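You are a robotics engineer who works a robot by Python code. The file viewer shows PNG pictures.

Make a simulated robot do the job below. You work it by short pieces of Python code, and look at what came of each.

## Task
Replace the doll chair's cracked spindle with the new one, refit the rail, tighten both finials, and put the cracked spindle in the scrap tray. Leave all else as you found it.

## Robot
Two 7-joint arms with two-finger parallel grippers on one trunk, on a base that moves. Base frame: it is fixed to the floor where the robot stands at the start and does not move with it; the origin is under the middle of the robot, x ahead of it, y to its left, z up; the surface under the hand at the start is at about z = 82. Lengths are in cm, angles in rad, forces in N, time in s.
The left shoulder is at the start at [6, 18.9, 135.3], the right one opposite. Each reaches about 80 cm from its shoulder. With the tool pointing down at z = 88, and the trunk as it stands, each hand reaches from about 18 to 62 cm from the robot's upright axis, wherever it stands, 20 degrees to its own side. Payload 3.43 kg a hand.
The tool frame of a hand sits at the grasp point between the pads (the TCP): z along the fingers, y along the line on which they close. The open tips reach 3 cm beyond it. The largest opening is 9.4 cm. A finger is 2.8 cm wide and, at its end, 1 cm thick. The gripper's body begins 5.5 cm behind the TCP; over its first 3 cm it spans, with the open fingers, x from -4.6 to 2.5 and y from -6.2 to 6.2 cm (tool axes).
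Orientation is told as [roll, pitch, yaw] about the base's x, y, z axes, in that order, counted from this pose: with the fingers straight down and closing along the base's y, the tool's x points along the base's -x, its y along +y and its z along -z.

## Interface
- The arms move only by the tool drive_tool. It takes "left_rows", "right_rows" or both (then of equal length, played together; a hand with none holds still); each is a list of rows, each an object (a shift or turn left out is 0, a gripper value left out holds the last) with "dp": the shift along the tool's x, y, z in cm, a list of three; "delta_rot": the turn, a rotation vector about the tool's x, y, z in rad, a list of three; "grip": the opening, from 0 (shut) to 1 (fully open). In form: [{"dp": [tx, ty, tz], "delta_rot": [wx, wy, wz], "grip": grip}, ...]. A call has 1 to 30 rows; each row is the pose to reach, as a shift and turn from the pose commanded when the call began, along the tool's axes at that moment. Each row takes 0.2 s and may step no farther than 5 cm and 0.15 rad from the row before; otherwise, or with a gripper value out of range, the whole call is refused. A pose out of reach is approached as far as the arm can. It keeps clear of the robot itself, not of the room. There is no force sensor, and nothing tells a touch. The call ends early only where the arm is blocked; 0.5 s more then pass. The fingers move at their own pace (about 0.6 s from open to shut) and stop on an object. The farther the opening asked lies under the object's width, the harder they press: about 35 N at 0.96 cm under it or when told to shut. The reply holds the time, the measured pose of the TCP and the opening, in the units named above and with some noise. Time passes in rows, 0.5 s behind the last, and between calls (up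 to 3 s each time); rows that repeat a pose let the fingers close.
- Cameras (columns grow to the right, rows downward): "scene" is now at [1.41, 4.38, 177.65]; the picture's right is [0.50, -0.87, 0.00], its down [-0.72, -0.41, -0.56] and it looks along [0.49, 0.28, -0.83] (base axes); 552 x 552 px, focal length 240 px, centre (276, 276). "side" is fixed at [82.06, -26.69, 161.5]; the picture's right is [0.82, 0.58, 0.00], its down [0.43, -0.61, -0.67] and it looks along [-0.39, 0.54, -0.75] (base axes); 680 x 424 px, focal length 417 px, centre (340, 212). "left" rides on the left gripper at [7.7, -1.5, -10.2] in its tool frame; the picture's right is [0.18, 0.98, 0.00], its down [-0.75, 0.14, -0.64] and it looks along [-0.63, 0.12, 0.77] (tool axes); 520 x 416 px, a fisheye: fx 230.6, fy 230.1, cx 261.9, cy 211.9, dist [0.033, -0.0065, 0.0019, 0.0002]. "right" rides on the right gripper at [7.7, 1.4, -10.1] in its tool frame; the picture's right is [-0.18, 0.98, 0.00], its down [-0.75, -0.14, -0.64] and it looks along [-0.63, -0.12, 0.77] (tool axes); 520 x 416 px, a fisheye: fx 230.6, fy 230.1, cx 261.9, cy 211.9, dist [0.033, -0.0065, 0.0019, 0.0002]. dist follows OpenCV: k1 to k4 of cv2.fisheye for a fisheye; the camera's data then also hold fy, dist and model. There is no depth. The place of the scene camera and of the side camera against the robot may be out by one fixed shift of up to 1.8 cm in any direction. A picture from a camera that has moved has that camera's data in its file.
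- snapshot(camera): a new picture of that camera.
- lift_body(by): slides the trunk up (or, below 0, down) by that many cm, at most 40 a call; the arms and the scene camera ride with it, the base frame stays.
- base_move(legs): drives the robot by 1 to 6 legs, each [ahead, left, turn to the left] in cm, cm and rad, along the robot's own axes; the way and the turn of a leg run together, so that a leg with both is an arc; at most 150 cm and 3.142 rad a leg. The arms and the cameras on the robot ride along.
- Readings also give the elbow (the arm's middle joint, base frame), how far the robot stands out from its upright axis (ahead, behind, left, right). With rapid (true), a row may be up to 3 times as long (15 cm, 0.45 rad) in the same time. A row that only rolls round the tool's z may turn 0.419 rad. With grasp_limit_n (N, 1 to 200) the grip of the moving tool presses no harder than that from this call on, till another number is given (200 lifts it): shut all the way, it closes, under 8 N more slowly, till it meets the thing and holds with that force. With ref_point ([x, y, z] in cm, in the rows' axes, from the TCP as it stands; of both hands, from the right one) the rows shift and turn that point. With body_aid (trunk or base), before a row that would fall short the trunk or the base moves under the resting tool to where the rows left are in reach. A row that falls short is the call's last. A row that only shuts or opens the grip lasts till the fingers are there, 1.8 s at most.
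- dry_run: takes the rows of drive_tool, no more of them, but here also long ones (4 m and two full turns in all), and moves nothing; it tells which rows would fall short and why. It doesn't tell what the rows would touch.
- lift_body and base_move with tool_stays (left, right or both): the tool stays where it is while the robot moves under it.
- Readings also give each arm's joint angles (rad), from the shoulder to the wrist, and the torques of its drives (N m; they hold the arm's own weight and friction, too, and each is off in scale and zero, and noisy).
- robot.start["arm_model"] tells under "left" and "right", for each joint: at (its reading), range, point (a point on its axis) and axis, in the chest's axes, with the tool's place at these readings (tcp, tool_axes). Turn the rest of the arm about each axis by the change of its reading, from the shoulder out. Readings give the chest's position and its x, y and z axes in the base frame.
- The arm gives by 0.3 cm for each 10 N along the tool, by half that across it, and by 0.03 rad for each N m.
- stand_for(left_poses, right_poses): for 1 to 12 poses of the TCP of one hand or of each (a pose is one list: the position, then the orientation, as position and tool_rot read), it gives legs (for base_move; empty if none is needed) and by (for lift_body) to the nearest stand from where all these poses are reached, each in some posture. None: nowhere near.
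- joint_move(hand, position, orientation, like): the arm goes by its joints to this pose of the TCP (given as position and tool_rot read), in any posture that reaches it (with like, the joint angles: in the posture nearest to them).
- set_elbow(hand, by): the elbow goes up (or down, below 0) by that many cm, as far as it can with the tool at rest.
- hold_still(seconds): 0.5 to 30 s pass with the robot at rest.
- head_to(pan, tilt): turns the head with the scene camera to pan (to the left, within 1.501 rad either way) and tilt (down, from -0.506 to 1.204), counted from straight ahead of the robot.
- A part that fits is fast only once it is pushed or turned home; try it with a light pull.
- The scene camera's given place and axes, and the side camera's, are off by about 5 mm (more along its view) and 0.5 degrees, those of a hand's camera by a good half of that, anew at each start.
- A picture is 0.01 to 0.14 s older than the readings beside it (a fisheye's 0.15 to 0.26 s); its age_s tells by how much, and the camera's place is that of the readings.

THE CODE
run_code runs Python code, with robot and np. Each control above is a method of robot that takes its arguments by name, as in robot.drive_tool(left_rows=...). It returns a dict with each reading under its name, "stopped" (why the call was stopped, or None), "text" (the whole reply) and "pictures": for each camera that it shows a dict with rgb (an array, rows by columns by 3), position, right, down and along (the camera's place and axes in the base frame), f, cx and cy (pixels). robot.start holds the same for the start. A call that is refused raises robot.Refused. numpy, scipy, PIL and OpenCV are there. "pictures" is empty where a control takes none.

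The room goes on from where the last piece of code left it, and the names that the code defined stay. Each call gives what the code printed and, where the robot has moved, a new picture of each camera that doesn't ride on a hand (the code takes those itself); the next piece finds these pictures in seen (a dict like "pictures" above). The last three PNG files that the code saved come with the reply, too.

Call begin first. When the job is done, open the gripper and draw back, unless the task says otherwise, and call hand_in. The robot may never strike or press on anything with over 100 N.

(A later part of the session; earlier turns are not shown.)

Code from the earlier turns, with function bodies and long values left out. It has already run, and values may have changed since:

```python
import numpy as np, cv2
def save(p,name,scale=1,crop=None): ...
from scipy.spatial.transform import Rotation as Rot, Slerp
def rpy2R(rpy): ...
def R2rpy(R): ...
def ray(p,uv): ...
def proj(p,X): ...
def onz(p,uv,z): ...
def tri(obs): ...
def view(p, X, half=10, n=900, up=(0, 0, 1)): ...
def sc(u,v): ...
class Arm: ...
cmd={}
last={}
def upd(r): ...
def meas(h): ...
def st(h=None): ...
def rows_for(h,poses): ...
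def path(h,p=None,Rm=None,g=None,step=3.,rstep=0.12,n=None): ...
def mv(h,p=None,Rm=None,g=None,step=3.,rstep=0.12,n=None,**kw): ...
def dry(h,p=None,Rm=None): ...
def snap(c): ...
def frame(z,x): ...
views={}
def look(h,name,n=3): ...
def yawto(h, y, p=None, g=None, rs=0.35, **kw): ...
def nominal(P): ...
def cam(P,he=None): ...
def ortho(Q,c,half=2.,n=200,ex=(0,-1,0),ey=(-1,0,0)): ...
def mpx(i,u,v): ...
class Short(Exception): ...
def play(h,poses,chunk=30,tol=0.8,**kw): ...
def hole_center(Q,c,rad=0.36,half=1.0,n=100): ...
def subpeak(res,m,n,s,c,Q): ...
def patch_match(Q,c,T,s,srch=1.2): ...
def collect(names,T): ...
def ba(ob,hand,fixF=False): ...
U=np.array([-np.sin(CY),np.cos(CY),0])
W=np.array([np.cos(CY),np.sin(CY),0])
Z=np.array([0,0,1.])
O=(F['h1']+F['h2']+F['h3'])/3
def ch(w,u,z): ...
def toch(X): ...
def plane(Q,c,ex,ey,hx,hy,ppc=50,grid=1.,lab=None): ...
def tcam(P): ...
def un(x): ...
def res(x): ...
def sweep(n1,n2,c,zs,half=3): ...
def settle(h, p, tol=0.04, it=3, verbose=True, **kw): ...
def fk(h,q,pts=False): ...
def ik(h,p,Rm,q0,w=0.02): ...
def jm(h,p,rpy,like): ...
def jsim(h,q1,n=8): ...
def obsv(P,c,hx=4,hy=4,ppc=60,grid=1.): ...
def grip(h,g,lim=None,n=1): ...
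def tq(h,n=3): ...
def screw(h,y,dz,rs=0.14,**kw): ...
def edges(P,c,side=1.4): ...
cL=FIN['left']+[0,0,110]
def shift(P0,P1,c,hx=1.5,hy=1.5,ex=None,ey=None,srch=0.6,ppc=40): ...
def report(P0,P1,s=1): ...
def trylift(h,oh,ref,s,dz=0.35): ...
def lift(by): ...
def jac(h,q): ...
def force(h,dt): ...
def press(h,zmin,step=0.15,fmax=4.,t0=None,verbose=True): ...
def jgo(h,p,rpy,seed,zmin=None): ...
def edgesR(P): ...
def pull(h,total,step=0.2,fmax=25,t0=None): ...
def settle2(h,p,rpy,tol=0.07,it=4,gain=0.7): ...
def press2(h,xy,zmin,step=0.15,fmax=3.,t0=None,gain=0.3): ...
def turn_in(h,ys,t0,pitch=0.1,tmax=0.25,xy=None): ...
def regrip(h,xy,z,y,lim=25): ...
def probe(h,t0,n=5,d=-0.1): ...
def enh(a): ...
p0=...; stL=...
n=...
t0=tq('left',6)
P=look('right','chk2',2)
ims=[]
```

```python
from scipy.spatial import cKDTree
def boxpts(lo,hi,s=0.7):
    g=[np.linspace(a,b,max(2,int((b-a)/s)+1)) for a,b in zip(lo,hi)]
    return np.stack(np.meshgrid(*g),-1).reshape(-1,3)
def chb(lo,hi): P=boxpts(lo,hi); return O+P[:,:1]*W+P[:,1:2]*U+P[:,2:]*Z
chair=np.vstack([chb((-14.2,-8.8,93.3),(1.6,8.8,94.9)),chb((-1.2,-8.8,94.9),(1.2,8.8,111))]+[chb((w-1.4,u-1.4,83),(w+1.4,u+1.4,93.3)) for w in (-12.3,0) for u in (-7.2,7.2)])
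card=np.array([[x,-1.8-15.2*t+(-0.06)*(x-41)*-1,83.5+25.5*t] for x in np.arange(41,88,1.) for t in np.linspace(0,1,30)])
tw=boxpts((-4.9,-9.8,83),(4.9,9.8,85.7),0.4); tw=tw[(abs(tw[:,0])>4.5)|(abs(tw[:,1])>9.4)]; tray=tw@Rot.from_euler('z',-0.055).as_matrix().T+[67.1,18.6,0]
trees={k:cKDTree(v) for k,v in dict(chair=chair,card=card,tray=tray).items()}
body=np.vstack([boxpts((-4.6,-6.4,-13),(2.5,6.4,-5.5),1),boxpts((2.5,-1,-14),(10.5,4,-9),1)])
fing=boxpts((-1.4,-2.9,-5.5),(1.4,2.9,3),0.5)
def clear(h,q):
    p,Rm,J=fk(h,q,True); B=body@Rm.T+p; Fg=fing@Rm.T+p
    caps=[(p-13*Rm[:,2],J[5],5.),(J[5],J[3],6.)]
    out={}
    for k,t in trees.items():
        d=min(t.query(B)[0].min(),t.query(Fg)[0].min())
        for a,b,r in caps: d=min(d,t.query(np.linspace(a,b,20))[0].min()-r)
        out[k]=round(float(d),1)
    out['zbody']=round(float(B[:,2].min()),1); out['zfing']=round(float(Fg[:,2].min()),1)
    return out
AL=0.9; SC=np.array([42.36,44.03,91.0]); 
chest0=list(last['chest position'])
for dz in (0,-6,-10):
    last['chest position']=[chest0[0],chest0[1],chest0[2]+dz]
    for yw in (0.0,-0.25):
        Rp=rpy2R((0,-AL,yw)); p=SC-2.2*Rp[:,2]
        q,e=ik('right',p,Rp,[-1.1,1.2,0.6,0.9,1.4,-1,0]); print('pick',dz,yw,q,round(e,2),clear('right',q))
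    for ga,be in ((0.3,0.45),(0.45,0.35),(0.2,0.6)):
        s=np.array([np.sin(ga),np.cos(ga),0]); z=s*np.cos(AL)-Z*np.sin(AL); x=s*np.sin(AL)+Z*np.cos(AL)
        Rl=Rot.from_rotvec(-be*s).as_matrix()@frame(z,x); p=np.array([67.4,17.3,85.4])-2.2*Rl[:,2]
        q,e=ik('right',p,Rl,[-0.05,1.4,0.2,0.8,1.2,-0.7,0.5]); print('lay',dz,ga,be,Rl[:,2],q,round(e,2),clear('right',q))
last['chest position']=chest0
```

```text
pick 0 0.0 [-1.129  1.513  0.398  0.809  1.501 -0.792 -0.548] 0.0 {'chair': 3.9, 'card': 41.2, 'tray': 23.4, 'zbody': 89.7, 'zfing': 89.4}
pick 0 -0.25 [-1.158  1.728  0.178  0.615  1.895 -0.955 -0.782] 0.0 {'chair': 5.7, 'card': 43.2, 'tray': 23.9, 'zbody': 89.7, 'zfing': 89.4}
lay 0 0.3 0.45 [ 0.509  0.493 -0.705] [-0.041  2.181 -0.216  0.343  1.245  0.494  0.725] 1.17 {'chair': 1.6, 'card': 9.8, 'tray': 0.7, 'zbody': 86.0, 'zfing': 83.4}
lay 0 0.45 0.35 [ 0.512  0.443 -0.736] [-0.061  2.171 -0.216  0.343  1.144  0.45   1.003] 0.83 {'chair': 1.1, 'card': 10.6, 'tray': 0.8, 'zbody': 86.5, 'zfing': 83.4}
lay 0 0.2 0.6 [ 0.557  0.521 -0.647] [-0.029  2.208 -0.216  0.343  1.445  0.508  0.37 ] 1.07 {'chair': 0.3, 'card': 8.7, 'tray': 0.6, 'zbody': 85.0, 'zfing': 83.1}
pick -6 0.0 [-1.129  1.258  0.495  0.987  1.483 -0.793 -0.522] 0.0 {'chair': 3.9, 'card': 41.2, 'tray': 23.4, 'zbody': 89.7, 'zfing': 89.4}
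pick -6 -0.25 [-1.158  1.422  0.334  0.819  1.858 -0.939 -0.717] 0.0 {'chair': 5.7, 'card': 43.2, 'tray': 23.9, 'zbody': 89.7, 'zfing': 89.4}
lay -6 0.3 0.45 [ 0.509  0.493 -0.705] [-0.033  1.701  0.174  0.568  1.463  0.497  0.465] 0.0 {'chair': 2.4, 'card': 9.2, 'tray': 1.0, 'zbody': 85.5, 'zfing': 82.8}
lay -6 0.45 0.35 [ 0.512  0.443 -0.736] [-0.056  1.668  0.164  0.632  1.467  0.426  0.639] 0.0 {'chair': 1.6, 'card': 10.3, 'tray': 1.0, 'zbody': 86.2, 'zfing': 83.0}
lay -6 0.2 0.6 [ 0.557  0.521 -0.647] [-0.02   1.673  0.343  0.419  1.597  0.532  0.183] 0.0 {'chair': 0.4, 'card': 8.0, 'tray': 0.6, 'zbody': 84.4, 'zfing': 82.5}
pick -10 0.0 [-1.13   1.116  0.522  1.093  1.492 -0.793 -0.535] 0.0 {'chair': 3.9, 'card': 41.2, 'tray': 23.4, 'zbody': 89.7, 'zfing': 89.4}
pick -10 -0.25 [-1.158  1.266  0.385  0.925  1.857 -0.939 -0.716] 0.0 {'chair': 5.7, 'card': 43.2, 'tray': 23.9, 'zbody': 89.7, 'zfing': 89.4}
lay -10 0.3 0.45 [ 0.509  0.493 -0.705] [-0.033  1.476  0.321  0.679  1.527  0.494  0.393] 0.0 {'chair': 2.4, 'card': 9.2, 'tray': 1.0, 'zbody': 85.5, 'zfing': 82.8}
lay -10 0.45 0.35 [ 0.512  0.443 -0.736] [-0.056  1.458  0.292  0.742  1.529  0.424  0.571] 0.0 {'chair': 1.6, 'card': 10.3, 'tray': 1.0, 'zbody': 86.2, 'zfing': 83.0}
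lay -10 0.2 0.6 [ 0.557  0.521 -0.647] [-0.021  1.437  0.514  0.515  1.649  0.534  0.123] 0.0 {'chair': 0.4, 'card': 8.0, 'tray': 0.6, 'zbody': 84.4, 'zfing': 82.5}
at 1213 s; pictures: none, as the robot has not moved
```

```python
last['chest position']=[chest0[0],chest0[1],chest0[2]-12]
def laypose(AL,de,ga,be,cx,cy):
    s=np.array([np.sin(ga),np.cos(ga),0]); a=AL+de; z=s*np.cos(a)-Z*np.sin(a); x=s*np.sin(a)+Z*np.cos(a)
    Rl=Rot.from_rotvec(-be*s).as_matrix()@frame(z,x)
    sd=Rl@np.array([np.sin(AL),0,np.cos(AL)])
    c=np.array([cx,cy,83.3+0.35-7.3*sd[2]])
    return c-2.2*Rl[:,2],Rl,sd,c
for AL in (0.9,1.1):
    Rp=rpy2R((0,-AL,-0.1)); p=SC-2.2*Rp[:,2]
    q,e=ik('right',p,Rp,[-1.1,1.2,0.6,0.9,1.4,-1,0]); print('pick',AL,q,round(e,2),clear('right',q))
    for de in (0.25,0.35):
        for ga,be in ((0.1,0.35),(0.3,0.3),(0.15,0.45)):
            p,Rl,sd,c=laypose(AL,de,ga,be,67.3,16.8)
            q,e=ik('right',p,Rl,[-0.05,1.4,0.2,0.8,1.2,0.5,0.5]); print('lay',AL,de,ga,be,'c',c,'ends',c+7.3*sd,c-6.4*sd,q,round(e,2),clear('right',q))
last['chest position']=chest0
```

```text
pick 0.9 [-1.144  1.106  0.475  1.085  1.657 -0.842 -0.624] 0.0 {'chair': 4.7, 'card': 42.1, 'tray': 23.6, 'zbody': 89.7, 'zfing': 89.4}
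lay 0.9 0.25 0.1 0.35 c [67.3   16.8   85.347] ends [68.622 23.776 83.65 ] [66.141 10.684 86.834] [-0.071  1.525  0.045  0.775  0.785  0.513  1.029] 0.0 {'chair': 3.0, 'card': 11.9, 'tray': 1.5, 'zbody': 88.0, 'zfing': 83.1}
lay 0.9 0.25 0.3 0.3 c [67.3   16.8   85.375] ends [69.9   23.399 83.65 ] [65.02  11.014 86.888] [-0.1    1.497  0.034  0.848  0.719  0.421  1.295] 0.0 {'chair': 1.8, 'card': 11.7, 'tray': 1.5, 'zbody': 88.4, 'zfing': 83.3}
lay 0.9 0.25 0.15 0.45 c [67.3   16.8   85.276] ends [69.134 23.676 83.65 ] [65.692 10.772 86.702] [-0.088  1.419  0.163  0.879  1.13   0.339  0.691] 0.0 {'chair': 2.3, 'card': 12.0, 'tray': 1.4, 'zbody': 87.1, 'zfing': 82.8}
lay 0.9 0.35 0.1 0.35 c [67.3   16.8   86.001] ends [68.839 23.537 83.65 ] [65.951 10.893 88.063] [-0.111  1.485  0.039  0.819  0.572  0.455  1.253] 0.0 {'chair': 2.2, 'card': 12.9, 'tray': 1.5, 'zbody': 89.3, 'zfing': 83.9}
lay 0.9 0.35 0.3 0.3 c [67.3   16.8   86.041] ends [70.033 23.133 83.65 ] [64.904 11.248 88.138] [-0.138  1.476  0.035  0.831  0.409  0.426  1.62 ] 0.0 {'chair': 0.8, 'card': 12.9, 'tray': 1.7, 'zbody': 89.7, 'zfing': 84.0}
lay 0.9 0.35 0.15 0.45 c [67.3   16.8   85.904] ends [69.401 23.418 83.65 ] [65.458 10.998 87.88 ] [-0.13   1.424  0.062  0.979  0.871  0.246  0.973] 0.0 {'chair': 1.2, 'card': 13.0, 'tray': 1.6, 'zbody': 88.4, 'zfing': 83.6}
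pick 1.1 [-1.196  1.198  0.51   0.989  1.547 -1.034 -0.504] 0.0 {'chair': 4.9, 'card': 41.8, 'tray': 23.8, 'zbody': 86.7, 'zfing': 89.4}
lay 1.1 0.25 0.1 0.35 c [67.3   16.8   85.347] ends [68.622 23.776 83.65 ] [66.141 10.684 86.834] [-0.151  1.499  0.047  0.777  0.299  0.445  1.54 ] 0.0 {'chair': 0.1, 'card': 13.5, 'tray': 1.6, 'zbody': 89.3, 'zfing': 83.3}
lay 1.1 0.25 0.3 0.3 c [67.3   16.8   85.375] ends [69.9   23.399 83.65 ] [65.02  11.014 86.888] [-0.175  1.507  0.064  0.711  0.127  0.498  1.915] 0.0 {'chair': -1.1, 'card': 13.5, 'tray': 1.4, 'zbody': 89.7, 'zfing': 83.5}
lay 1.1 0.25 0.15 0.45 c [67.3   16.8   85.276] ends [69.134 23.676 83.65 ] [65.692 10.772 86.702] [-0.172  1.451  0.036  0.96   0.342  0.214  1.527] 0.0 {'chair': -0.9, 'card': 13.6, 'tray': 1.5, 'zbody': 88.4, 'zfing': 83.0}
lay 1.1 0.35 0.1 0.35 c [67.3   16.8   86.001] ends [68.839 23.537 83.65 ] [65.951 10.893 88.063] [-0.192  1.462  0.114  0.705  0.033  0.491  1.818] 0.0 {'chair': -2.0, 'card': 14.7, 'tray': 1.7, 'zbody': 90.5, 'zfing': 84.1}
lay 1.1 0.35 0.3 0.3 c [67.3   16.8   86.041] ends [70.033 23.133 83.65 ] [64.904 11.248 88.138] [-0.212  1.517  0.094  0.591 -0.07   0.619  2.118] 0.0 {'chair': -3.0, 'card': 14.7, 'tray': 1.5, 'zbody': 90.9, 'zfing': 84.3}
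lay 1.1 0.35 0.15 0.45 c [67.3   16.8   85.904] ends [69.401 23.418 83.65 ] [65.458 10.998 87.88 ] [-0.213  1.312  0.392  0.636 -0.129  0.341  2.021] 0.0 {'chair': -3.1, 'card': 14.7, 'tray': 1.7, 'zbody': 89.5, 'zfing': 83.8}
at 1213 s; pictures: none, as the robot has not moved
```

```python
AL=0.9
last['chest position']=[chest0[0],chest0[1],chest0[2]-14]
for de,ga,be in ((0.3,0,0.28),(0.3,-0.1,0.33),(0.3,0,0.22)):
    p,Rl,sd,c=laypose(AL,de,ga,be,67.4,16.3)
    q,e=ik('right',p,Rl,[-0.05,1.4,0.2,0.8,0.7,0.5,1.0]); print('lay',de,ga,be,'c',c,'ends',c+7.3*sd,c-6.4*sd,q,round(e,2),clear('right',q))
last['chest position']=chest0
mv('left',(36,66,122),(0,0,0.3),g=1)
lift(-5)
Rp=rpy2R((0,-AL,-0.1)); pg=SC-2.2*Rp[:,2]
mv('right',(39,22,110),(0,-AL,0.1),g=0.5)
dry('right',(36,44.6,104),Rp)
mv('right',(36,44.6,104),Rp); mv('right',pg-7*Rp[:,2],step=2); st('right'); print(clear('right',last['right_joint angles']))
P=look('right','cp',2); save(P,'r.png',1.5); save(obsv(P,SC,3,8,40),'v.png')
```

```text
lay 0.3 0 0.28 c [67.4   16.3   85.723] ends [67.996 23.274 83.65 ] [66.877 10.186 87.541] [-0.065  1.539  0.029  0.627  0.548  0.719  1.209] 0.0 {'chair': 4.0, 'card': 11.4, 'tray': 1.3, 'zbody': 89.2, 'zfing': 83.7}
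lay 0.3 -0.1 0.33 c [67.4   16.3   85.691] ends [67.399 23.309 83.65 ] [67.401 10.155 87.48 ] [-0.053  1.532  0.048  0.626  0.606  0.716  1.044] 0.0 {'chair': 4.6, 'card': 10.5, 'tray': 1.2, 'zbody': 88.8, 'zfing': 83.6}
lay 0.3 0 0.22 c [67.4   16.3   85.755] ends [67.871 23.274 83.65 ] [66.987 10.186 87.601] [-0.063  1.683 -0.089  0.479  0.467  0.88   1.329] 0.0 {'chair': 4.3, 'card': 11.7, 'tray': 1.3, 'zbody': 89.7, 'zfing': 83.9}
left at [ 36.15  66.11 121.91] [0.001, 0.003, 0.306] err [ 0.15  0.11 -0.09] rerr [0.  0.3 0.6] open 9.35
trunk [-88.0, 11.0] None
right at [ 38.95  21.76 109.92] [-0.005, -0.897, 0.103] err [-0.05 -0.24 -0.08] rerr [-0.3  0.3 -0.1] open 4.71
every row is in reach
STOPPED None
clock: 1221.1
left_position: [36.07, 66.12, 117.04]
left_tool_rot: [0.002, 0.003, 0.306]
left_opening: 9.35
left_joint angles: [0.663, 0.271, 0.485, 1.658, -0.005, 0.728, -0.358]
left_joint torques: [-0.21, -11.37, -9.02, -4.25, 0.02, -0.04, -0.06]
left_elbow: [20.0, 53.21, 155.74]
right_position: [36.09, 43.69, 104.21]
right_tool_rot: [0.001, -0.899, -0.092]
right_opening: 4.71
right_joint angles: [-1.236, 0.853, 0.59, 1.262, 1.689, -0.873, -0.564]
right_joint torques: [0.14, -19.19, -6.31, -3.27, -0.49, -0.61, -0.02]
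right_elbow: [15.07, 31.1, 139.79]
right hand out of reach, approached as far as the arm can: row 8 (row 8: the arm would meet the robot's body; short by 0.9 cm and 0.0 rad)
right joints allow a turn about the tool's z of: [0.698, -2.443]
trunk travel left (down, up): [-88.0, 11.0]
robot x, y, heading: [-0.03, 23.18, 0.005]
stands out: [41.7, 23.0, 49.0, 27.6]
chest position: [0.23, 23.59, 131.06]
chest axes: [[1.0, 0.0031, -0.001], [-0.0031, 1.0, -0.0019], [0.001, 0.0019, 1.0]]
head pan, tilt: [0.0, 0.949]
Traceback (most recent call last):
  File "code77", line 13, in <module>
    mv('right',(36,44.6,104),Rp); mv('right',pg-7*Rp[:,2],step=2); st('right'); print(clear('right',last['right_joint angles']))
    ~~^^^^^^^^^^^^^^^^^^^^^^^^^^
  File "code3", line 46, in mv
    r=play(h,path(h,p,Rm,g,step,rstep,n),**kw)
  File "code13", line 11, in play
    cmd[h]=list(meas(h)); raise Short()
                          ^^^^^^^^^^^^^
Short
at 1221 s; pictures: scene, side
```

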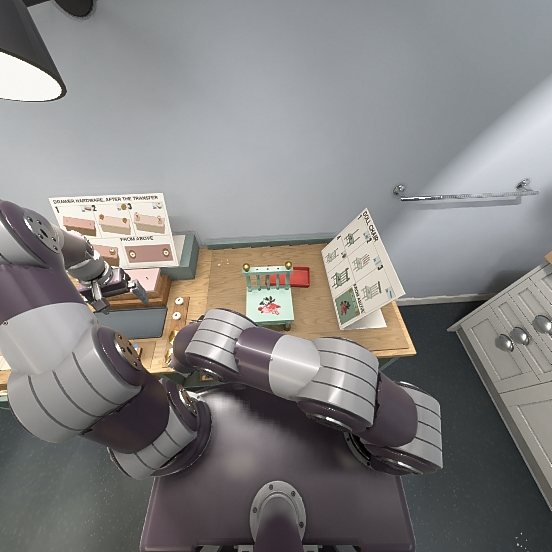

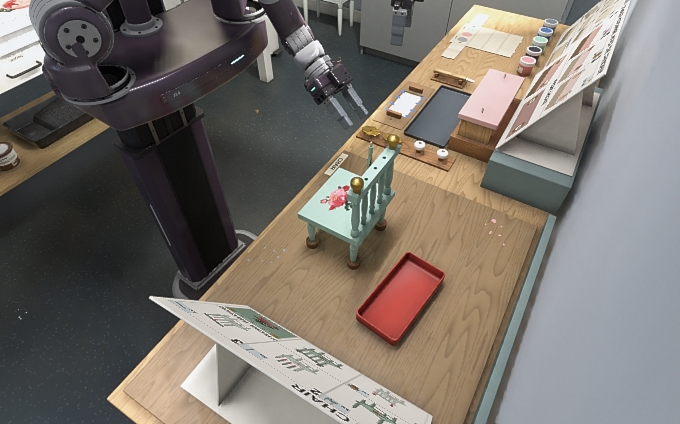

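```python
mv('right',(38,30,108),(0,-AL,0.0)); mv('right',(40,16,112),(0,-AL,0.0))
def base(legs):
    r=upd(robot.base_move(legs=legs)); print(r['stopped'],r['robot x, y, heading'],r['chest position'])
    for h in cmd: cmd[h]=list(meas(h))
base([[-4,0,0],[0,20,0]])
st()
```

```text
right at [ 38.17  29.59 107.8 ] [0.003, -0.897, -0.002] err [ 0.17 -0.41 -0.2 ] rerr [0.2 0.3 0. ] open 4.71
right at [ 40.13  15.87 112.05] [0.0, -0.897, 0.0] err [ 0.13 -0.13  0.05] rerr [-0.   0.3  0. ] open 4.71
None [-4.1, 42.95, 0.004] [-3.85, 43.57, 131.03]
left [31.8, 86.48, 116.88] [-0.001, 0.003, 0.308] open 9.35 q [0.667, 0.274, 0.483, 1.655, -0.003, 0.73, -0.361] tq [-0.97, -12.21, -9.09, -4.17, 0.02, -0.07, -0.09] elb [15.82, 73.27, 155.44]
right [36.24, 36.01, 112.0] [-0.004, -0.899, 0.005] open 4.71 q [-0.557, 0.01, 1.058, 2.0, 0.593, -0.838, -0.051] tq [0.49, -9.56, -5.55, -2.05, 0.01, -0.65, -0.06] elb [15.46, 32.86, 151.44]
at 1227 s; pictures: scene, side
```

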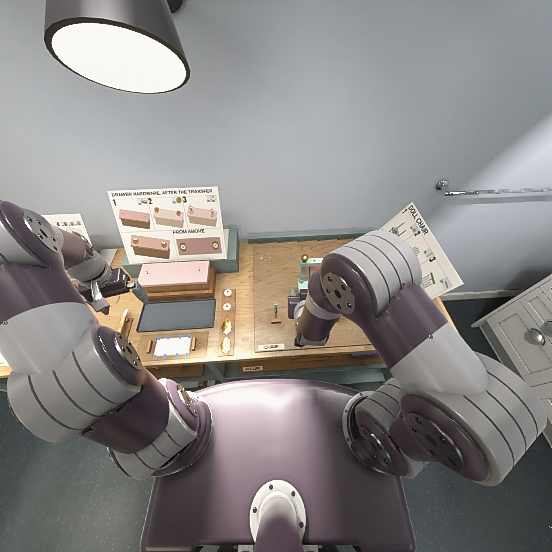

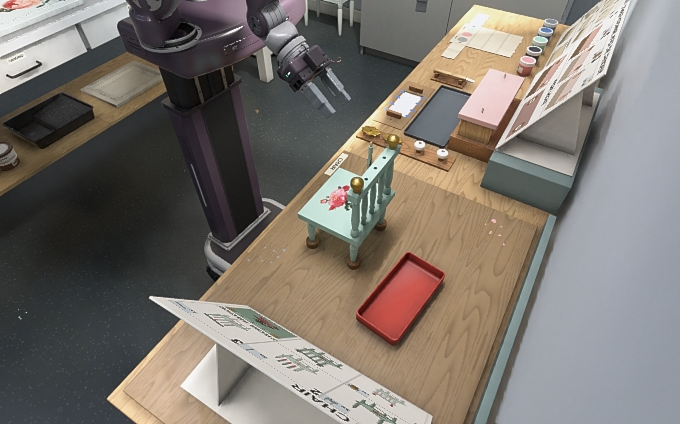

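```python
Rp=rpy2R((0,-AL,0.0)); pg=SC-2.2*Rp[:,2]
mv('right',(36,44,105),Rp); P0=look('right','cp0',1)
mv('right',pg-7*Rp[:,2],step=2); st('right'); print(clear('right',last['right_joint angles']))
P=look('right','cp',2); save(P,'r.png',1.5); save(np.hstack([obsv(Q,SC,3,8,40) for Q in (P0,P)]),'v.png')
```

```text
right at [ 35.81  43.9  105.1 ] [0.0, -0.898, 0.002] err [-0.19 -0.1   0.1 ] rerr [-0.   0.2  0.2] open 4.71
right at [34.97 44.   96.71] [-0.002, -0.898, 0.004] err [-0.18 -0.03 -0.01] rerr [-0.1  0.2  0.2] open 4.71
right [34.97, 44.0, 96.71] [-0.002, -0.898, 0.004] open 4.71 q [-0.853, 0.66, 1.131, 1.436, 0.81, -0.958, 0.08] tq [0.89, -13.96, -4.83, -0.75, -0.03, -0.58, -0.03] elb [17.94, 43.03, 136.86]
{'chair': 6.5, 'card': 43.6, 'tray': 29.4, 'zbody': 94.1, 'zfing': 93.7}
at 1231 s; pictures: scene, side, r.png, v.png
```

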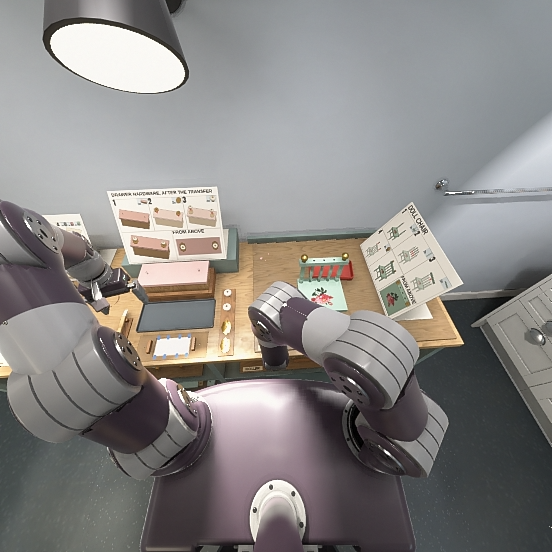

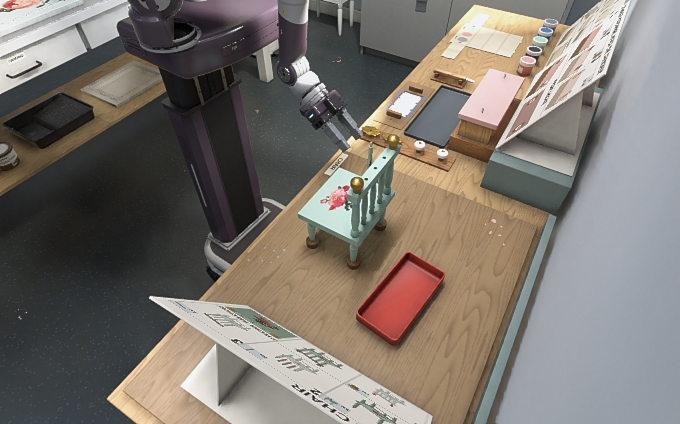

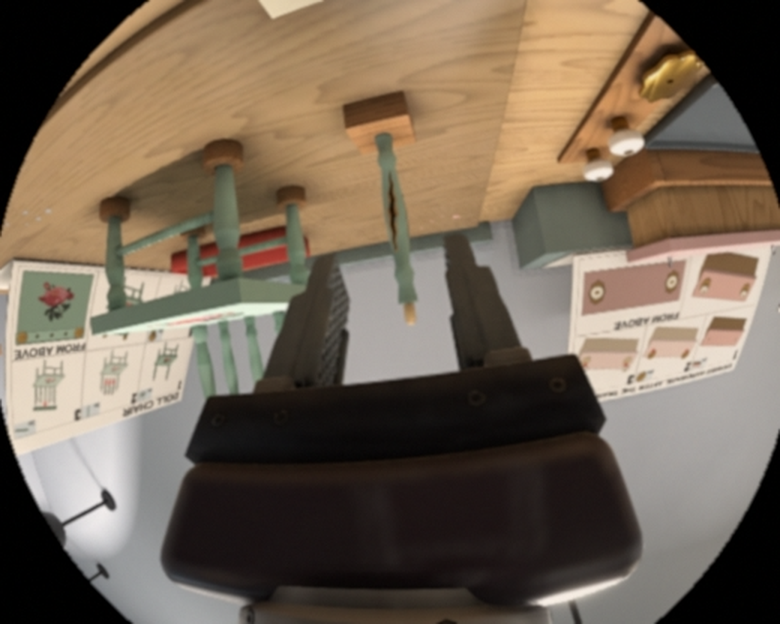

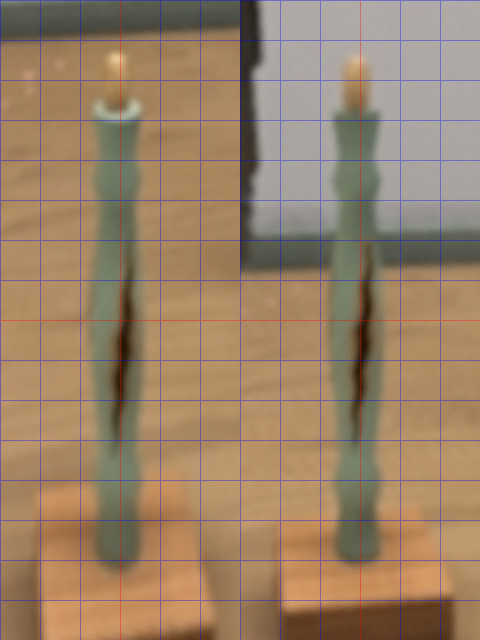

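```python
SC=np.array([42.36,44.11,90.9]); pg=SC-2.0*Rp[:,2]
mv('right',pg,step=1.2); settle2('right',pg,Rp,gain=0.5,it=3,tol=0.12)
t0=tq('right',2); grip('right',0,20); print(force('right',tq('right',2)-t0))
pull('right',1.5,0.5,t0=t0)
mv('right',cmd['right'][0]+[0,0,3],step=1)
P=look('right','cq',1); save(P,'r.png',1.5)
```

```text
right at [40.57 44.1  92.09] [-0.002, -0.898, 0.004] err [-0.22 -0.01 -0.05] rerr [-0.1  0.2  0.2] open 4.71
right settled err [-0.033  0.03  -0.063] rerr [-0.     0.002  0.002] cmd off [ 0.191  0.09  -0.009]
right opening 1.11 pos [40.71, 44.11, 92.08]
[-0.199  0.034  0.202  0.044  0.038  0.048]
cmd z 92.63 [40.86, 44.07, 92.75] F [-1.1 -0.4 -0.5] 1.11
cmd z 93.13 [40.82, 44.16, 93.23] F [-1.1  0.3  0.4] 1.11
cmd z 93.63 [40.8, 44.18, 93.51] F [-0.3 -0.  -0.1] 1.11
right at [40.92 44.08 96.89] [0.002, -0.897, 0.001] err [-0.06 -0.12  0.26] rerr [0.1 0.5 0.5] open 1.11
at 1247 s; pictures: scene, side, r.png
```

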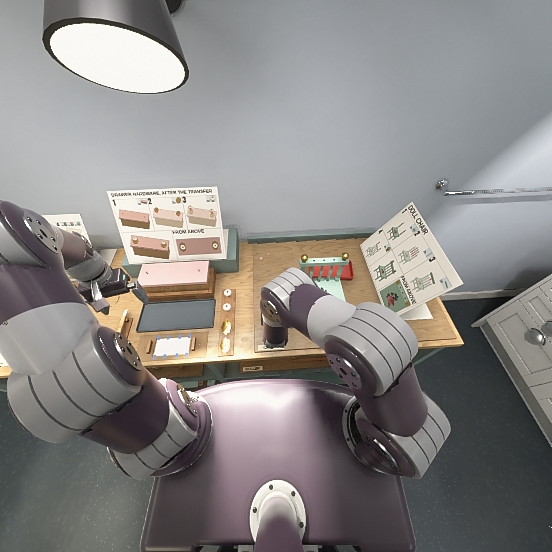

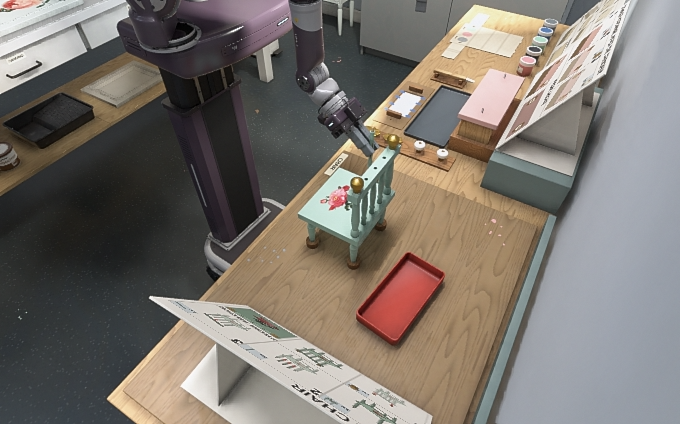

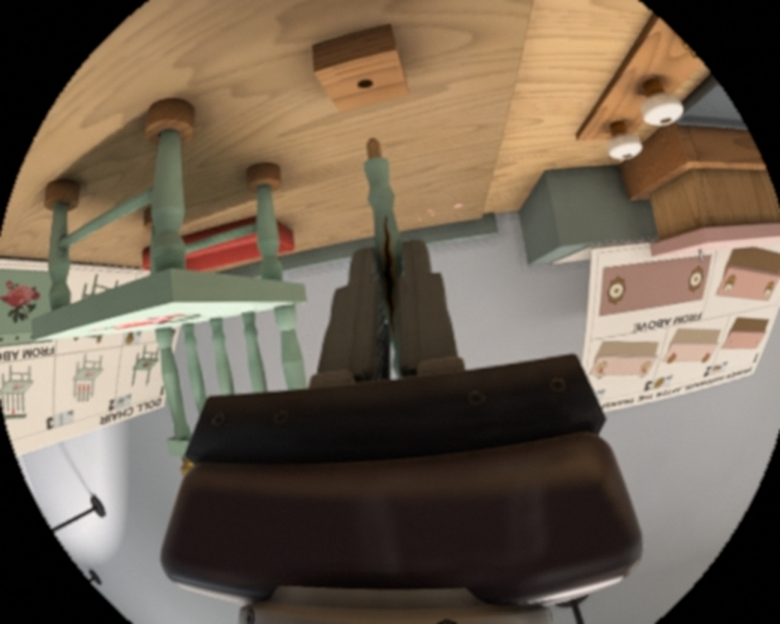

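```python
mv('right',(40,44,108),Rp); mv('right',(38,32,116),Rp)
base([[0,-20,0],[4,0,0]])
mv('right',(46,7,116),Rp)
def laypose(AL,de,ga,be,cx,cy):
    s=np.array([np.sin(ga),np.cos(ga),0]); a=AL+de; z=s*np.cos(a)-Z*np.sin(a); x=s*np.sin(a)+Z*np.cos(a)
    Rl=Rot.from_rotvec(-be*s).as_matrix()@frame(z,x)
    sd=Rl@np.array([np.sin(AL),0,np.cos(AL)])
    c=np.array([cx,cy,83.3+0.3-7.2*sd[2]])
    return c-2.0*Rl[:,2],Rl,sd,c
pl,Rl,sd,c=laypose(AL,0.3,-0.05,0.31,67.3,16.6); print(pl,R2rpy(Rl),c)
q,e=ik('right',(50,7,114),Rl,[-0.05,0.7,0.3,1.6,0.9,0.4,0.9]); print(q,e,clear('right',q)); 
q0=np.array(last['right_joint angles'])
for s in np.linspace(0,1,7): print(fk('right',q0+(q-q0)*s)[0],clear('right',q0+(q-q0)*s))
```

```text
right at [ 40.03  44.03 107.8 ] [0.0, -0.897, -0.001] err [ 0.03  0.03 -0.2 ] rerr [ 0.   0.3 -0.1] open 1.11
right at [ 37.94  31.81 116.13] [0.0, -0.897, 0.002] err [-0.06 -0.19  0.13] rerr [-0.   0.3  0.2] open 1.11
None [-0.04, 23.26, 0.008] [0.41, 23.34, 131.51]
right at [ 45.76   7.19 116.25] [0.001, -0.898, 0.0] err [-0.24  0.19  0.25] rerr [0.1 0.2 0.1] open 1.11
[66.768 15.848 87.402] [ 0.331  0.352 -1.403] [67.3   16.6   85.626]
[0.137 0.47  0.389 1.729 0.963 0.52  0.485] 3.43978640854681e-05 {'chair': 8.6, 'card': 18.0, 'tray': 27.3, 'zbody': 115.3, 'zfing': 110.0}
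[ 45.77    7.013 116.131] {'chair': 10.0, 'card': 19.6, 'tray': 31.0, 'zbody': 113.5, 'zfing': 113.2}
[ 46.314   4.675 114.545] {'chair': 11.6, 'card': 17.1, 'tray': 29.4, 'zbody': 114.0, 'zfing': 111.1}
[ 46.489   3.381 113.241] {'chair': 12.5, 'card': 15.1, 'tray': 28.3, 'zbody': 115.0, 'zfing': 109.4}
[ 46.671   3.171 112.364] {'chair': 12.6, 'card': 14.4, 'tray': 27.6, 'zbody': 114.6, 'zfing': 108.4}
[ 47.192   3.909 112.088] {'chair': 11.7, 'card': 14.8, 'tray': 27.2, 'zbody': 114.8, 'zfing': 108.2}
[ 48.276   5.313 112.586] {'chair': 10.1, 'card': 16.0, 'tray': 26.9, 'zbody': 115.1, 'zfing': 108.7}
[ 50.   7. 114.] {'chair': 8.6, 'card': 18.0, 'tray': 27.3, 'zbody': 115.3, 'zfing': 110.0}
at 1254 s; pictures: scene, side
```

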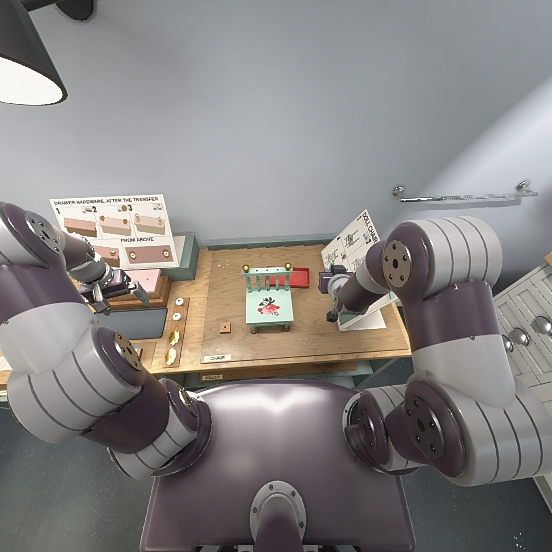

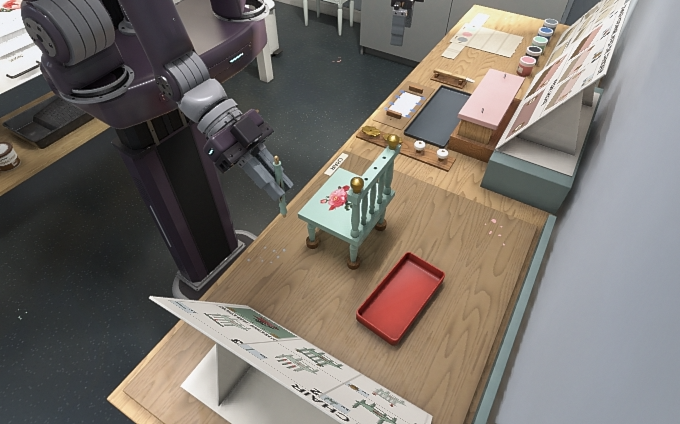

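```python
jgo('right',(50,5,114.5),R2rpy(Rl),q,110)
lift(-9.5); cmd['right'][1]=Rl.copy()
q=np.array(last['right_joint angles']); wp=[cmd['right'][0],np.array([60,7,100.]),np.array([66.3,9.5,95.]),pl+[0,-0.5,5],pl]
for a,b in zip(wp[:-1],wp[1:]):
    for s in (0.33,0.66,1):
        p=a+(b-a)*s; q,e=ik('right',p,Rl,q); tip=p+2*Rl[:,2]+7.2*sd
        print(p,q,round(e,2),clear('right',q),'tip',round(trees['chair'].query(tip)[0],1))
poses=[]
for a,b in zip(wp[:-1],wp[1:]):
    n=int(np.ceil(np.linalg.norm(b-a)/3)); poses+=[(a+(b-a)*i/n,Rl,None) for i in range(1,n+1)]
print(robot.dry_run(right_rows=rows_for('right',poses))['text'])
```

```text
right [0.188 0.472 0.374 1.724 0.921 0.553 0.484] 0.0 box [ 45.77    2.363 112.342] [ 50.      7.013 116.131]
Traceback (most recent call last):
  File "code82", line 2, in <module>
    jgo('right',(50,5,114.5),R2rpy(Rl),q,110)
    ~~~^^^^^^^^^^^^^^^^^^^^^^^^^^^^^^^^^^^^^^
  File "code36", line 8, in jgo
    jm(h,p,rpy,q)
    ~~^^^^^^^^^^^
  File "code23", line 21, in jm
    r=upd(robot.joint_move(hand=h,position=[float(x) for x in p],orientation=[float(x) for x in rpy],like=[float(x) for x in like]))
          ~~~~~~~~~~~~~~~~^^^^^^^^^^^^^^^^^^^^^^^^^^^^^^^^^^^^^^^^^^^^^^^^^^^^^^^^^^^^^^^^^^^^^^^^^^^^^^^^^^^^^^^^^^^^^^^^^^^^^^^^^
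Refused: it found no way there; nothing moved
at 1254 s; pictures: scene, side
```

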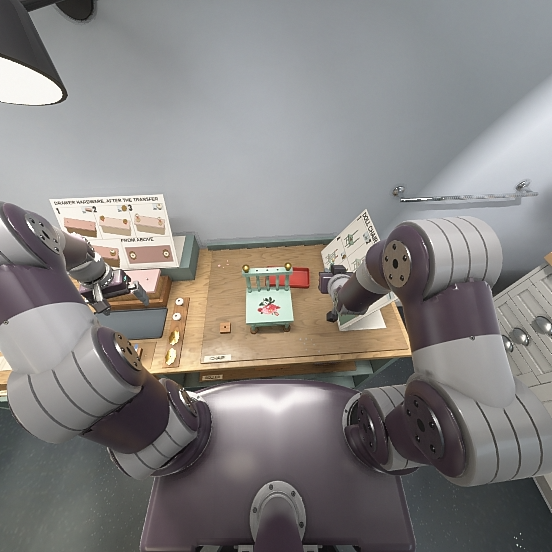

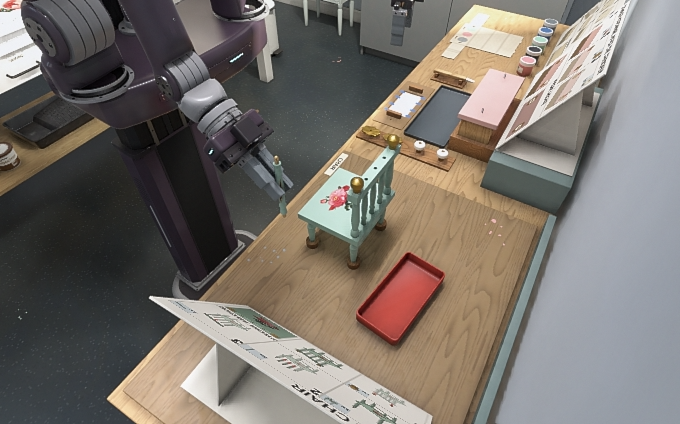

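```python
try:
    jgo('right',(46,6,114),(0,0,0),[-0.03,0.6,0.3,1.7,0,0.55,0],108)
except robot.Refused as e: print('refused',e)
dry('right',(50,5,113),Rl); st('right')
```

```text
right [-0.036  0.501  0.269  1.748 -0.001  0.623  0.041] 0.0 box [ 45.77    6.    113.196] [ 47.196   7.531 116.131]
jm err [-0.03  0.01 -0.15]
right [45.97, 6.01, 113.85] [0.001, 0.002, 0.0] open 1.11 q [-0.033, 0.403, 0.511, 1.59, 0.003, 0.639, 0.035] tq [-0.06, -16.22, -7.33, -3.95, 0.0, 0.02, -0.04] elb [27.24, 5.1, 154.19]
every row is in reach
right [45.97, 6.01, 113.85] [0.001, 0.002, 0.0] open 1.11 q [-0.033, 0.403, 0.511, 1.59, 0.003, 0.639, 0.035] tq [-0.06, -16.22, -7.33, -3.95, 0.0, 0.02, -0.04] elb [27.24, 5.1, 154.19]
at 1256 s; pictures: scene, side
```

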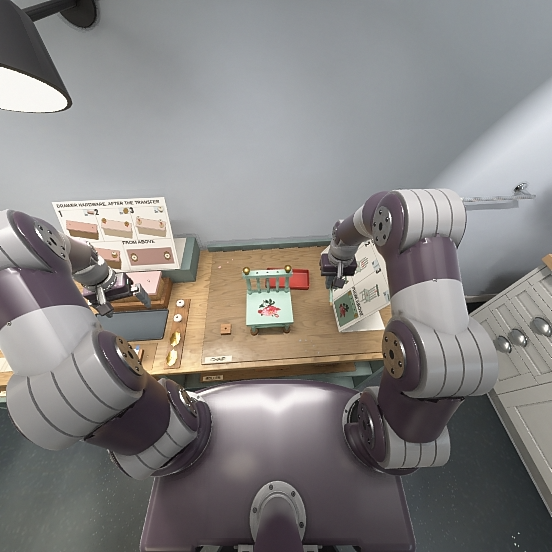

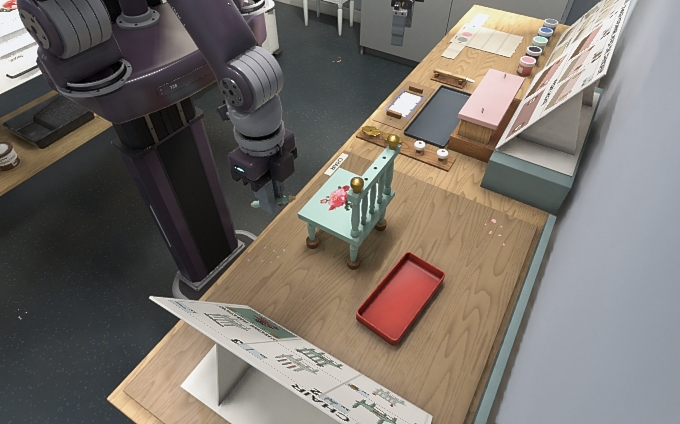

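```python
mv('right',(50,5,113),Rl); print(last['chest position'])
lift(122.0-last['chest position'][2]); cmd['right'][1]=Rl.copy(); st()
q=np.array(last['right_joint angles']); wp=[cmd['right'][0],np.array([60,6,100.]),np.array([66.3,9.5,95.]),pl+[0,-0.5,5],pl]
for a,b in zip(wp[:-1],wp[1:]):
    for s in (0.33,0.66,1):
        p=a+(b-a)*s; q,e=ik('right',p,Rl,q); tip=p+2*Rl[:,2]+7.2*sd
        print(p,q,round(e,2),clear('right',q),'tip',round(trees['chair'].query(tip)[0],1))
poses=[]
for a,b in zip(wp[:-1],wp[1:]):
    n=int(np.ceil(np.linalg.norm(b-a)/3)); poses+=[(a+(b-a)*i/n,Rl,None) for i in range(1,n+1)]
print(robot.dry_run(right_rows=rows_for('right',poses))['text'])
```

```text
right at [ 49.89   4.82 112.92] [0.333, 0.352, -1.406] err [-0.11 -0.18 -0.08] rerr [-0.  -0.2 -0.4] open 1.11
[0.19, 23.28, 132.59]
trunk [-79.2, 19.8] None
left [36.16, 66.21, 106.54] [0.002, 0.004, 0.307] open 9.35 q [0.667, 0.218, 0.658, 1.545, -0.003, 0.723, -0.361] tq [-0.76, -10.96, -9.15, -4.49, -0.01, -0.12, -0.03] elb [20.13, 53.53, 144.88]
right [49.76, 5.03, 102.53] [0.333, 0.353, -1.403] open 1.11 q [0.19, 0.415, 0.6, 1.578, 0.958, 0.539, 0.442] tq [0.4, -14.79, -6.8, -4.12, 0.36, 0.11, -0.03] elb [27.46, 0.54, 142.22]
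[ 53.139   5.35  101.695] [0.164 0.542 0.526 1.467 0.884 0.563 0.55 ] 0.0 {'chair': 7.0, 'card': 10.2, 'tray': 15.0, 'zbody': 103.0, 'zfing': 97.7} tip 5.0
[ 56.518   5.67  100.86 ] [0.145 0.676 0.45  1.343 0.811 0.599 0.656] 0.0 {'chair': 6.2, 'card': 9.8, 'tray': 13.2, 'zbody': 102.2, 'zfing': 96.8} tip 5.2
[ 60.   6. 100.] [0.128 0.822 0.364 1.199 0.733 0.651 0.768] 0.0 {'chair': 5.8, 'card': 9.5, 'tray': 11.3, 'zbody': 101.3, 'zfing': 96.0} tip 6.9
[62.079  7.155 98.35 ] [0.101 0.937 0.315 1.096 0.702 0.667 0.833] 0.0 {'chair': 5.0, 'card': 9.5, 'tray': 9.0, 'zbody': 99.7, 'zfing': 94.3} tip 7.8
[64.158  8.31  96.7  ] [0.075 1.064 0.254 0.979 0.662 0.695 0.907] 0.0 {'chair': 5.2, 'card': 9.6, 'tray': 7.0, 'zbody': 98.0, 'zfing': 92.7} tip 9.4
[66.3  9.5 95. ] [0.051 1.217 0.172 0.835 0.611 0.742 0.995] 0.0 {'chair': 6.2, 'card': 9.6, 'tray': 5.3, 'zbody': 96.3, 'zfing': 91.0} tip 11.5
[66.455 11.43  94.143] [0.015 1.247 0.165 0.816 0.608 0.724 1.027] 0.0 {'chair': 5.2, 'card': 10.8, 'tray': 4.9, 'zbody': 95.5, 'zfing': 90.1} tip 11.7
[66.609 13.36  93.285] [-0.02   1.281  0.153  0.79   0.602  0.709  1.064] 0.0 {'chair': 4.9, 'card': 12.1, 'tray': 4.6, 'zbody': 94.6, 'zfing': 89.3} tip 12.0
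[66.768 15.348 92.402] [-0.056  1.324  0.136  0.758  0.591  0.699  1.106] 0.0 {'chair': 4.4, 'card': 13.3, 'tray': 4.0, 'zbody': 93.7, 'zfing': 88.4} tip 12.3
[66.768 15.513 90.752] [-0.059  1.376  0.127  0.721  0.595  0.693  1.104] 0.0 {'chair': 4.1, 'card': 12.6, 'tray': 3.1, 'zbody': 92.1, 'zfing': 86.7} tip 12.3
[66.768 15.678 89.102] [-0.062  1.435  0.112  0.679  0.595  0.69   1.106] 0.0 {'chair': 4.0, 'card': 11.9, 'tray': 1.7, 'zbody': 90.4, 'zfing': 85.1} tip 12.4
[66.768 15.848 87.402] [-0.065  1.503  0.089  0.629  0.592  0.693  1.113] 0.0 {'chair': 4.0, 'card': 11.2, 'tray': 1.3, 'zbody': 88.7, 'zfing': 83.4} tip 12.4
every row is in reach
at 1261 s; pictures: scene, side
```

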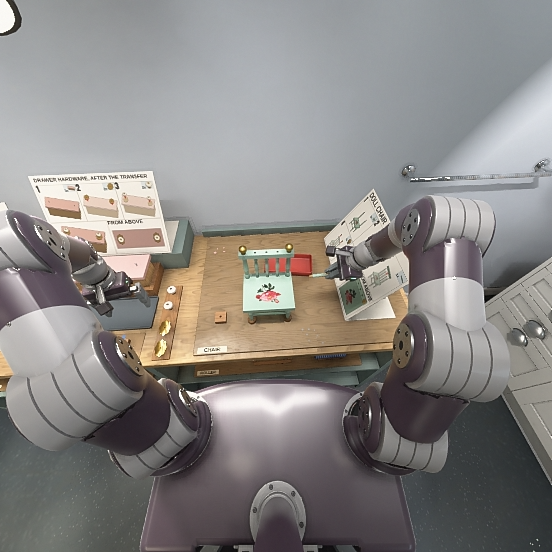

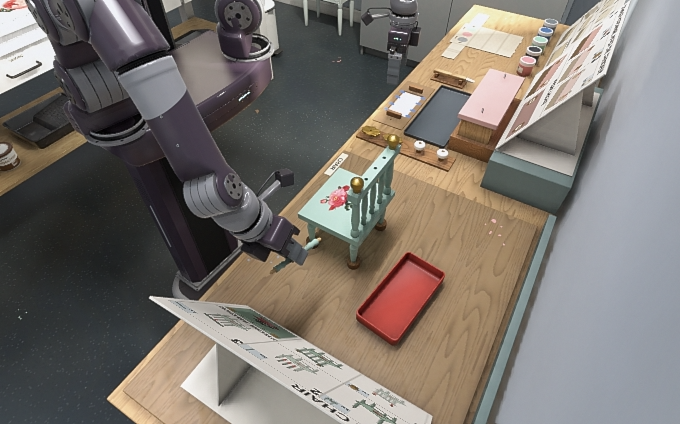

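```python
for w in wp[1:4]: mv('right',w,Rl,step=2)
st('right'); print(clear('right',last['right_joint angles']))
P=look('right','tr',1); save(P,'r.png',1.5)
save(plane(cam(P),(68,18,83.3),(0,-1,0),(-1,0,0),13,8,25,2),'v.png')
```

```text
right at [60.26  5.83 99.78] [0.333, 0.353, -1.404] err [ 0.26 -0.17 -0.22] rerr [ 0.1 -0.2 -0.2] open 1.11
right at [66.41  9.6  94.86] [0.332, 0.352, -1.403] err [ 0.11  0.1  -0.14] rerr [-0.  -0.1 -0.1] open 1.11
right at [66.95 15.19 92.23] [0.333, 0.35, -1.403] err [ 0.18 -0.16 -0.17] rerr [-0.2 -0.2 -0.1] open 1.11
right [66.95, 15.19, 92.23] [0.333, 0.35, -1.403] open 1.11 q [-0.051, 1.325, 0.141, 0.754, 0.595, 0.698, 1.1] tq [0.01, -23.42, -8.71, -5.86, 0.28, -0.04, -0.02] elb [37.59, 6.25, 124.19]
{'chair': 4.5, 'card': 13.1, 'tray': 4.1, 'zbody': 93.6, 'zfing': 88.2}
at 1266 s; pictures: scene, side, r.png, v.png
```

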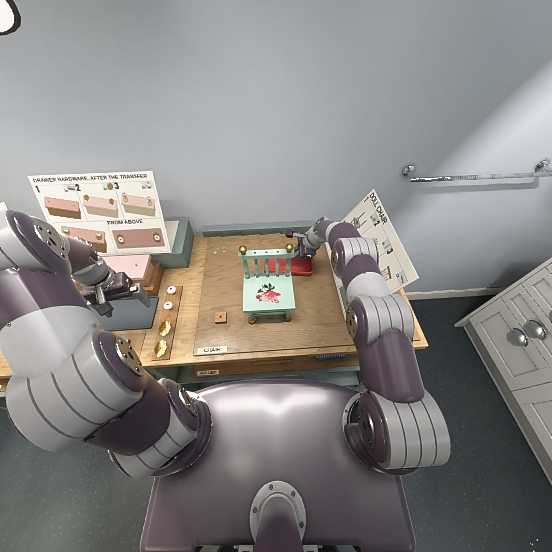

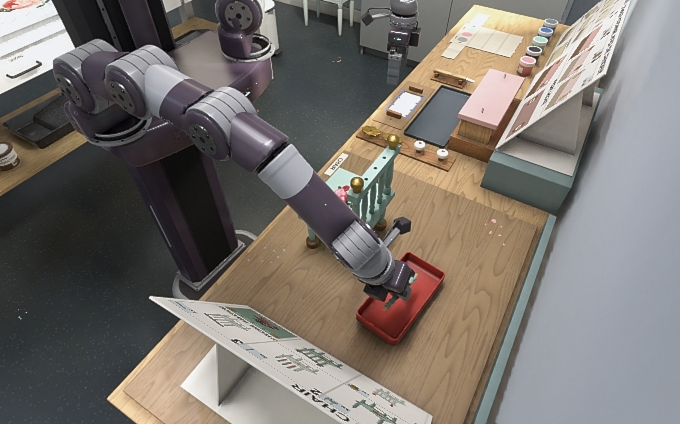

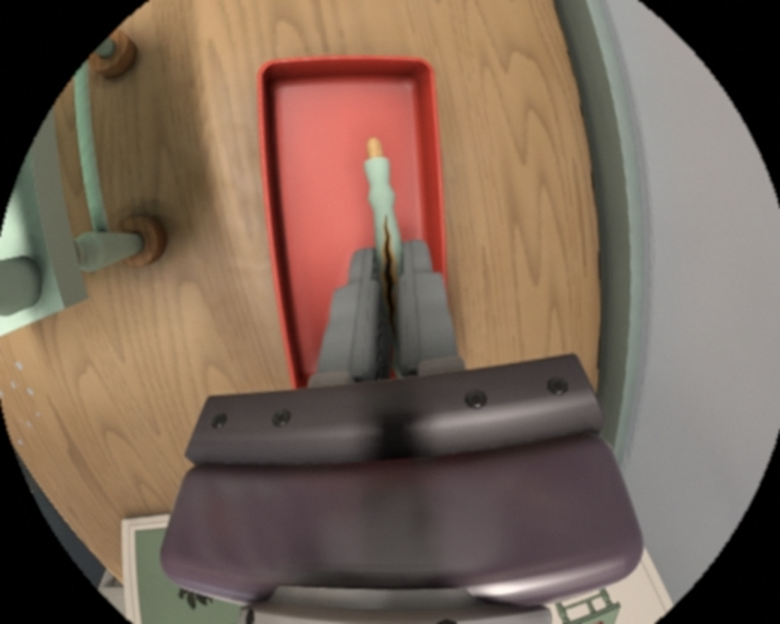

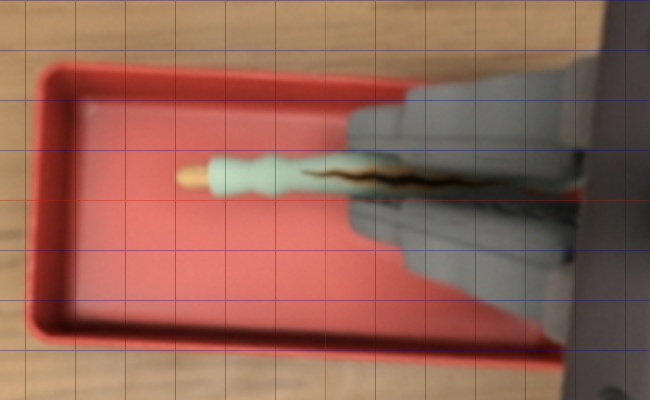

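```python
pl2=pl+[-0.15,0.9,0]
mv('right',pl2+[0,0,1.2],step=1)
t0=tq('right',3)
print(press('right',87.55,step=0.25,fmax=1.5,t0=t0))
play('right',[(cmd['right'][0],cmd['right'][1],g) for g in (0.12,0.15,0.18,0.21,0.24,0.27)])
robot.hold_still(seconds=1.0)
P1=look('right','tr1',1)
mv('right',cmd['right'][0]+[0,-1,6],step=1.5)
P=look('right','tr2',1); save(P,'r.png',1.5); save(P1,'r1.png',1.0)
```

```text
right at [66.85 16.66 88.51] [0.331, 0.353, -1.403] err [ 0.23 -0.09 -0.09] rerr [ 0.1  0.  -0. ] open 1.11
cmd z 88.35 [66.78, 16.69, 88.13] F [-0.  -0.5  0.2] 1.11
cmd z 88.10 [66.71, 16.73, 87.97] F [ 0.5  0.4 -0.1] 1.11
cmd z 87.85 [66.79, 16.61, 87.74] F [ 0.4  0.  -0.1] 1.11
cmd z 87.60 [66.85, 16.67, 87.56] F [0.3 0.4 2.3] 1.12
True
right at [66.81 15.62 93.52] [0.325, 0.348, -1.407] err [ 0.19 -0.13 -0.08] rerr [-0.5  0.5 -0.2] open 2.58
at 1280 s; pictures: scene, side, r.png, r1.png
```

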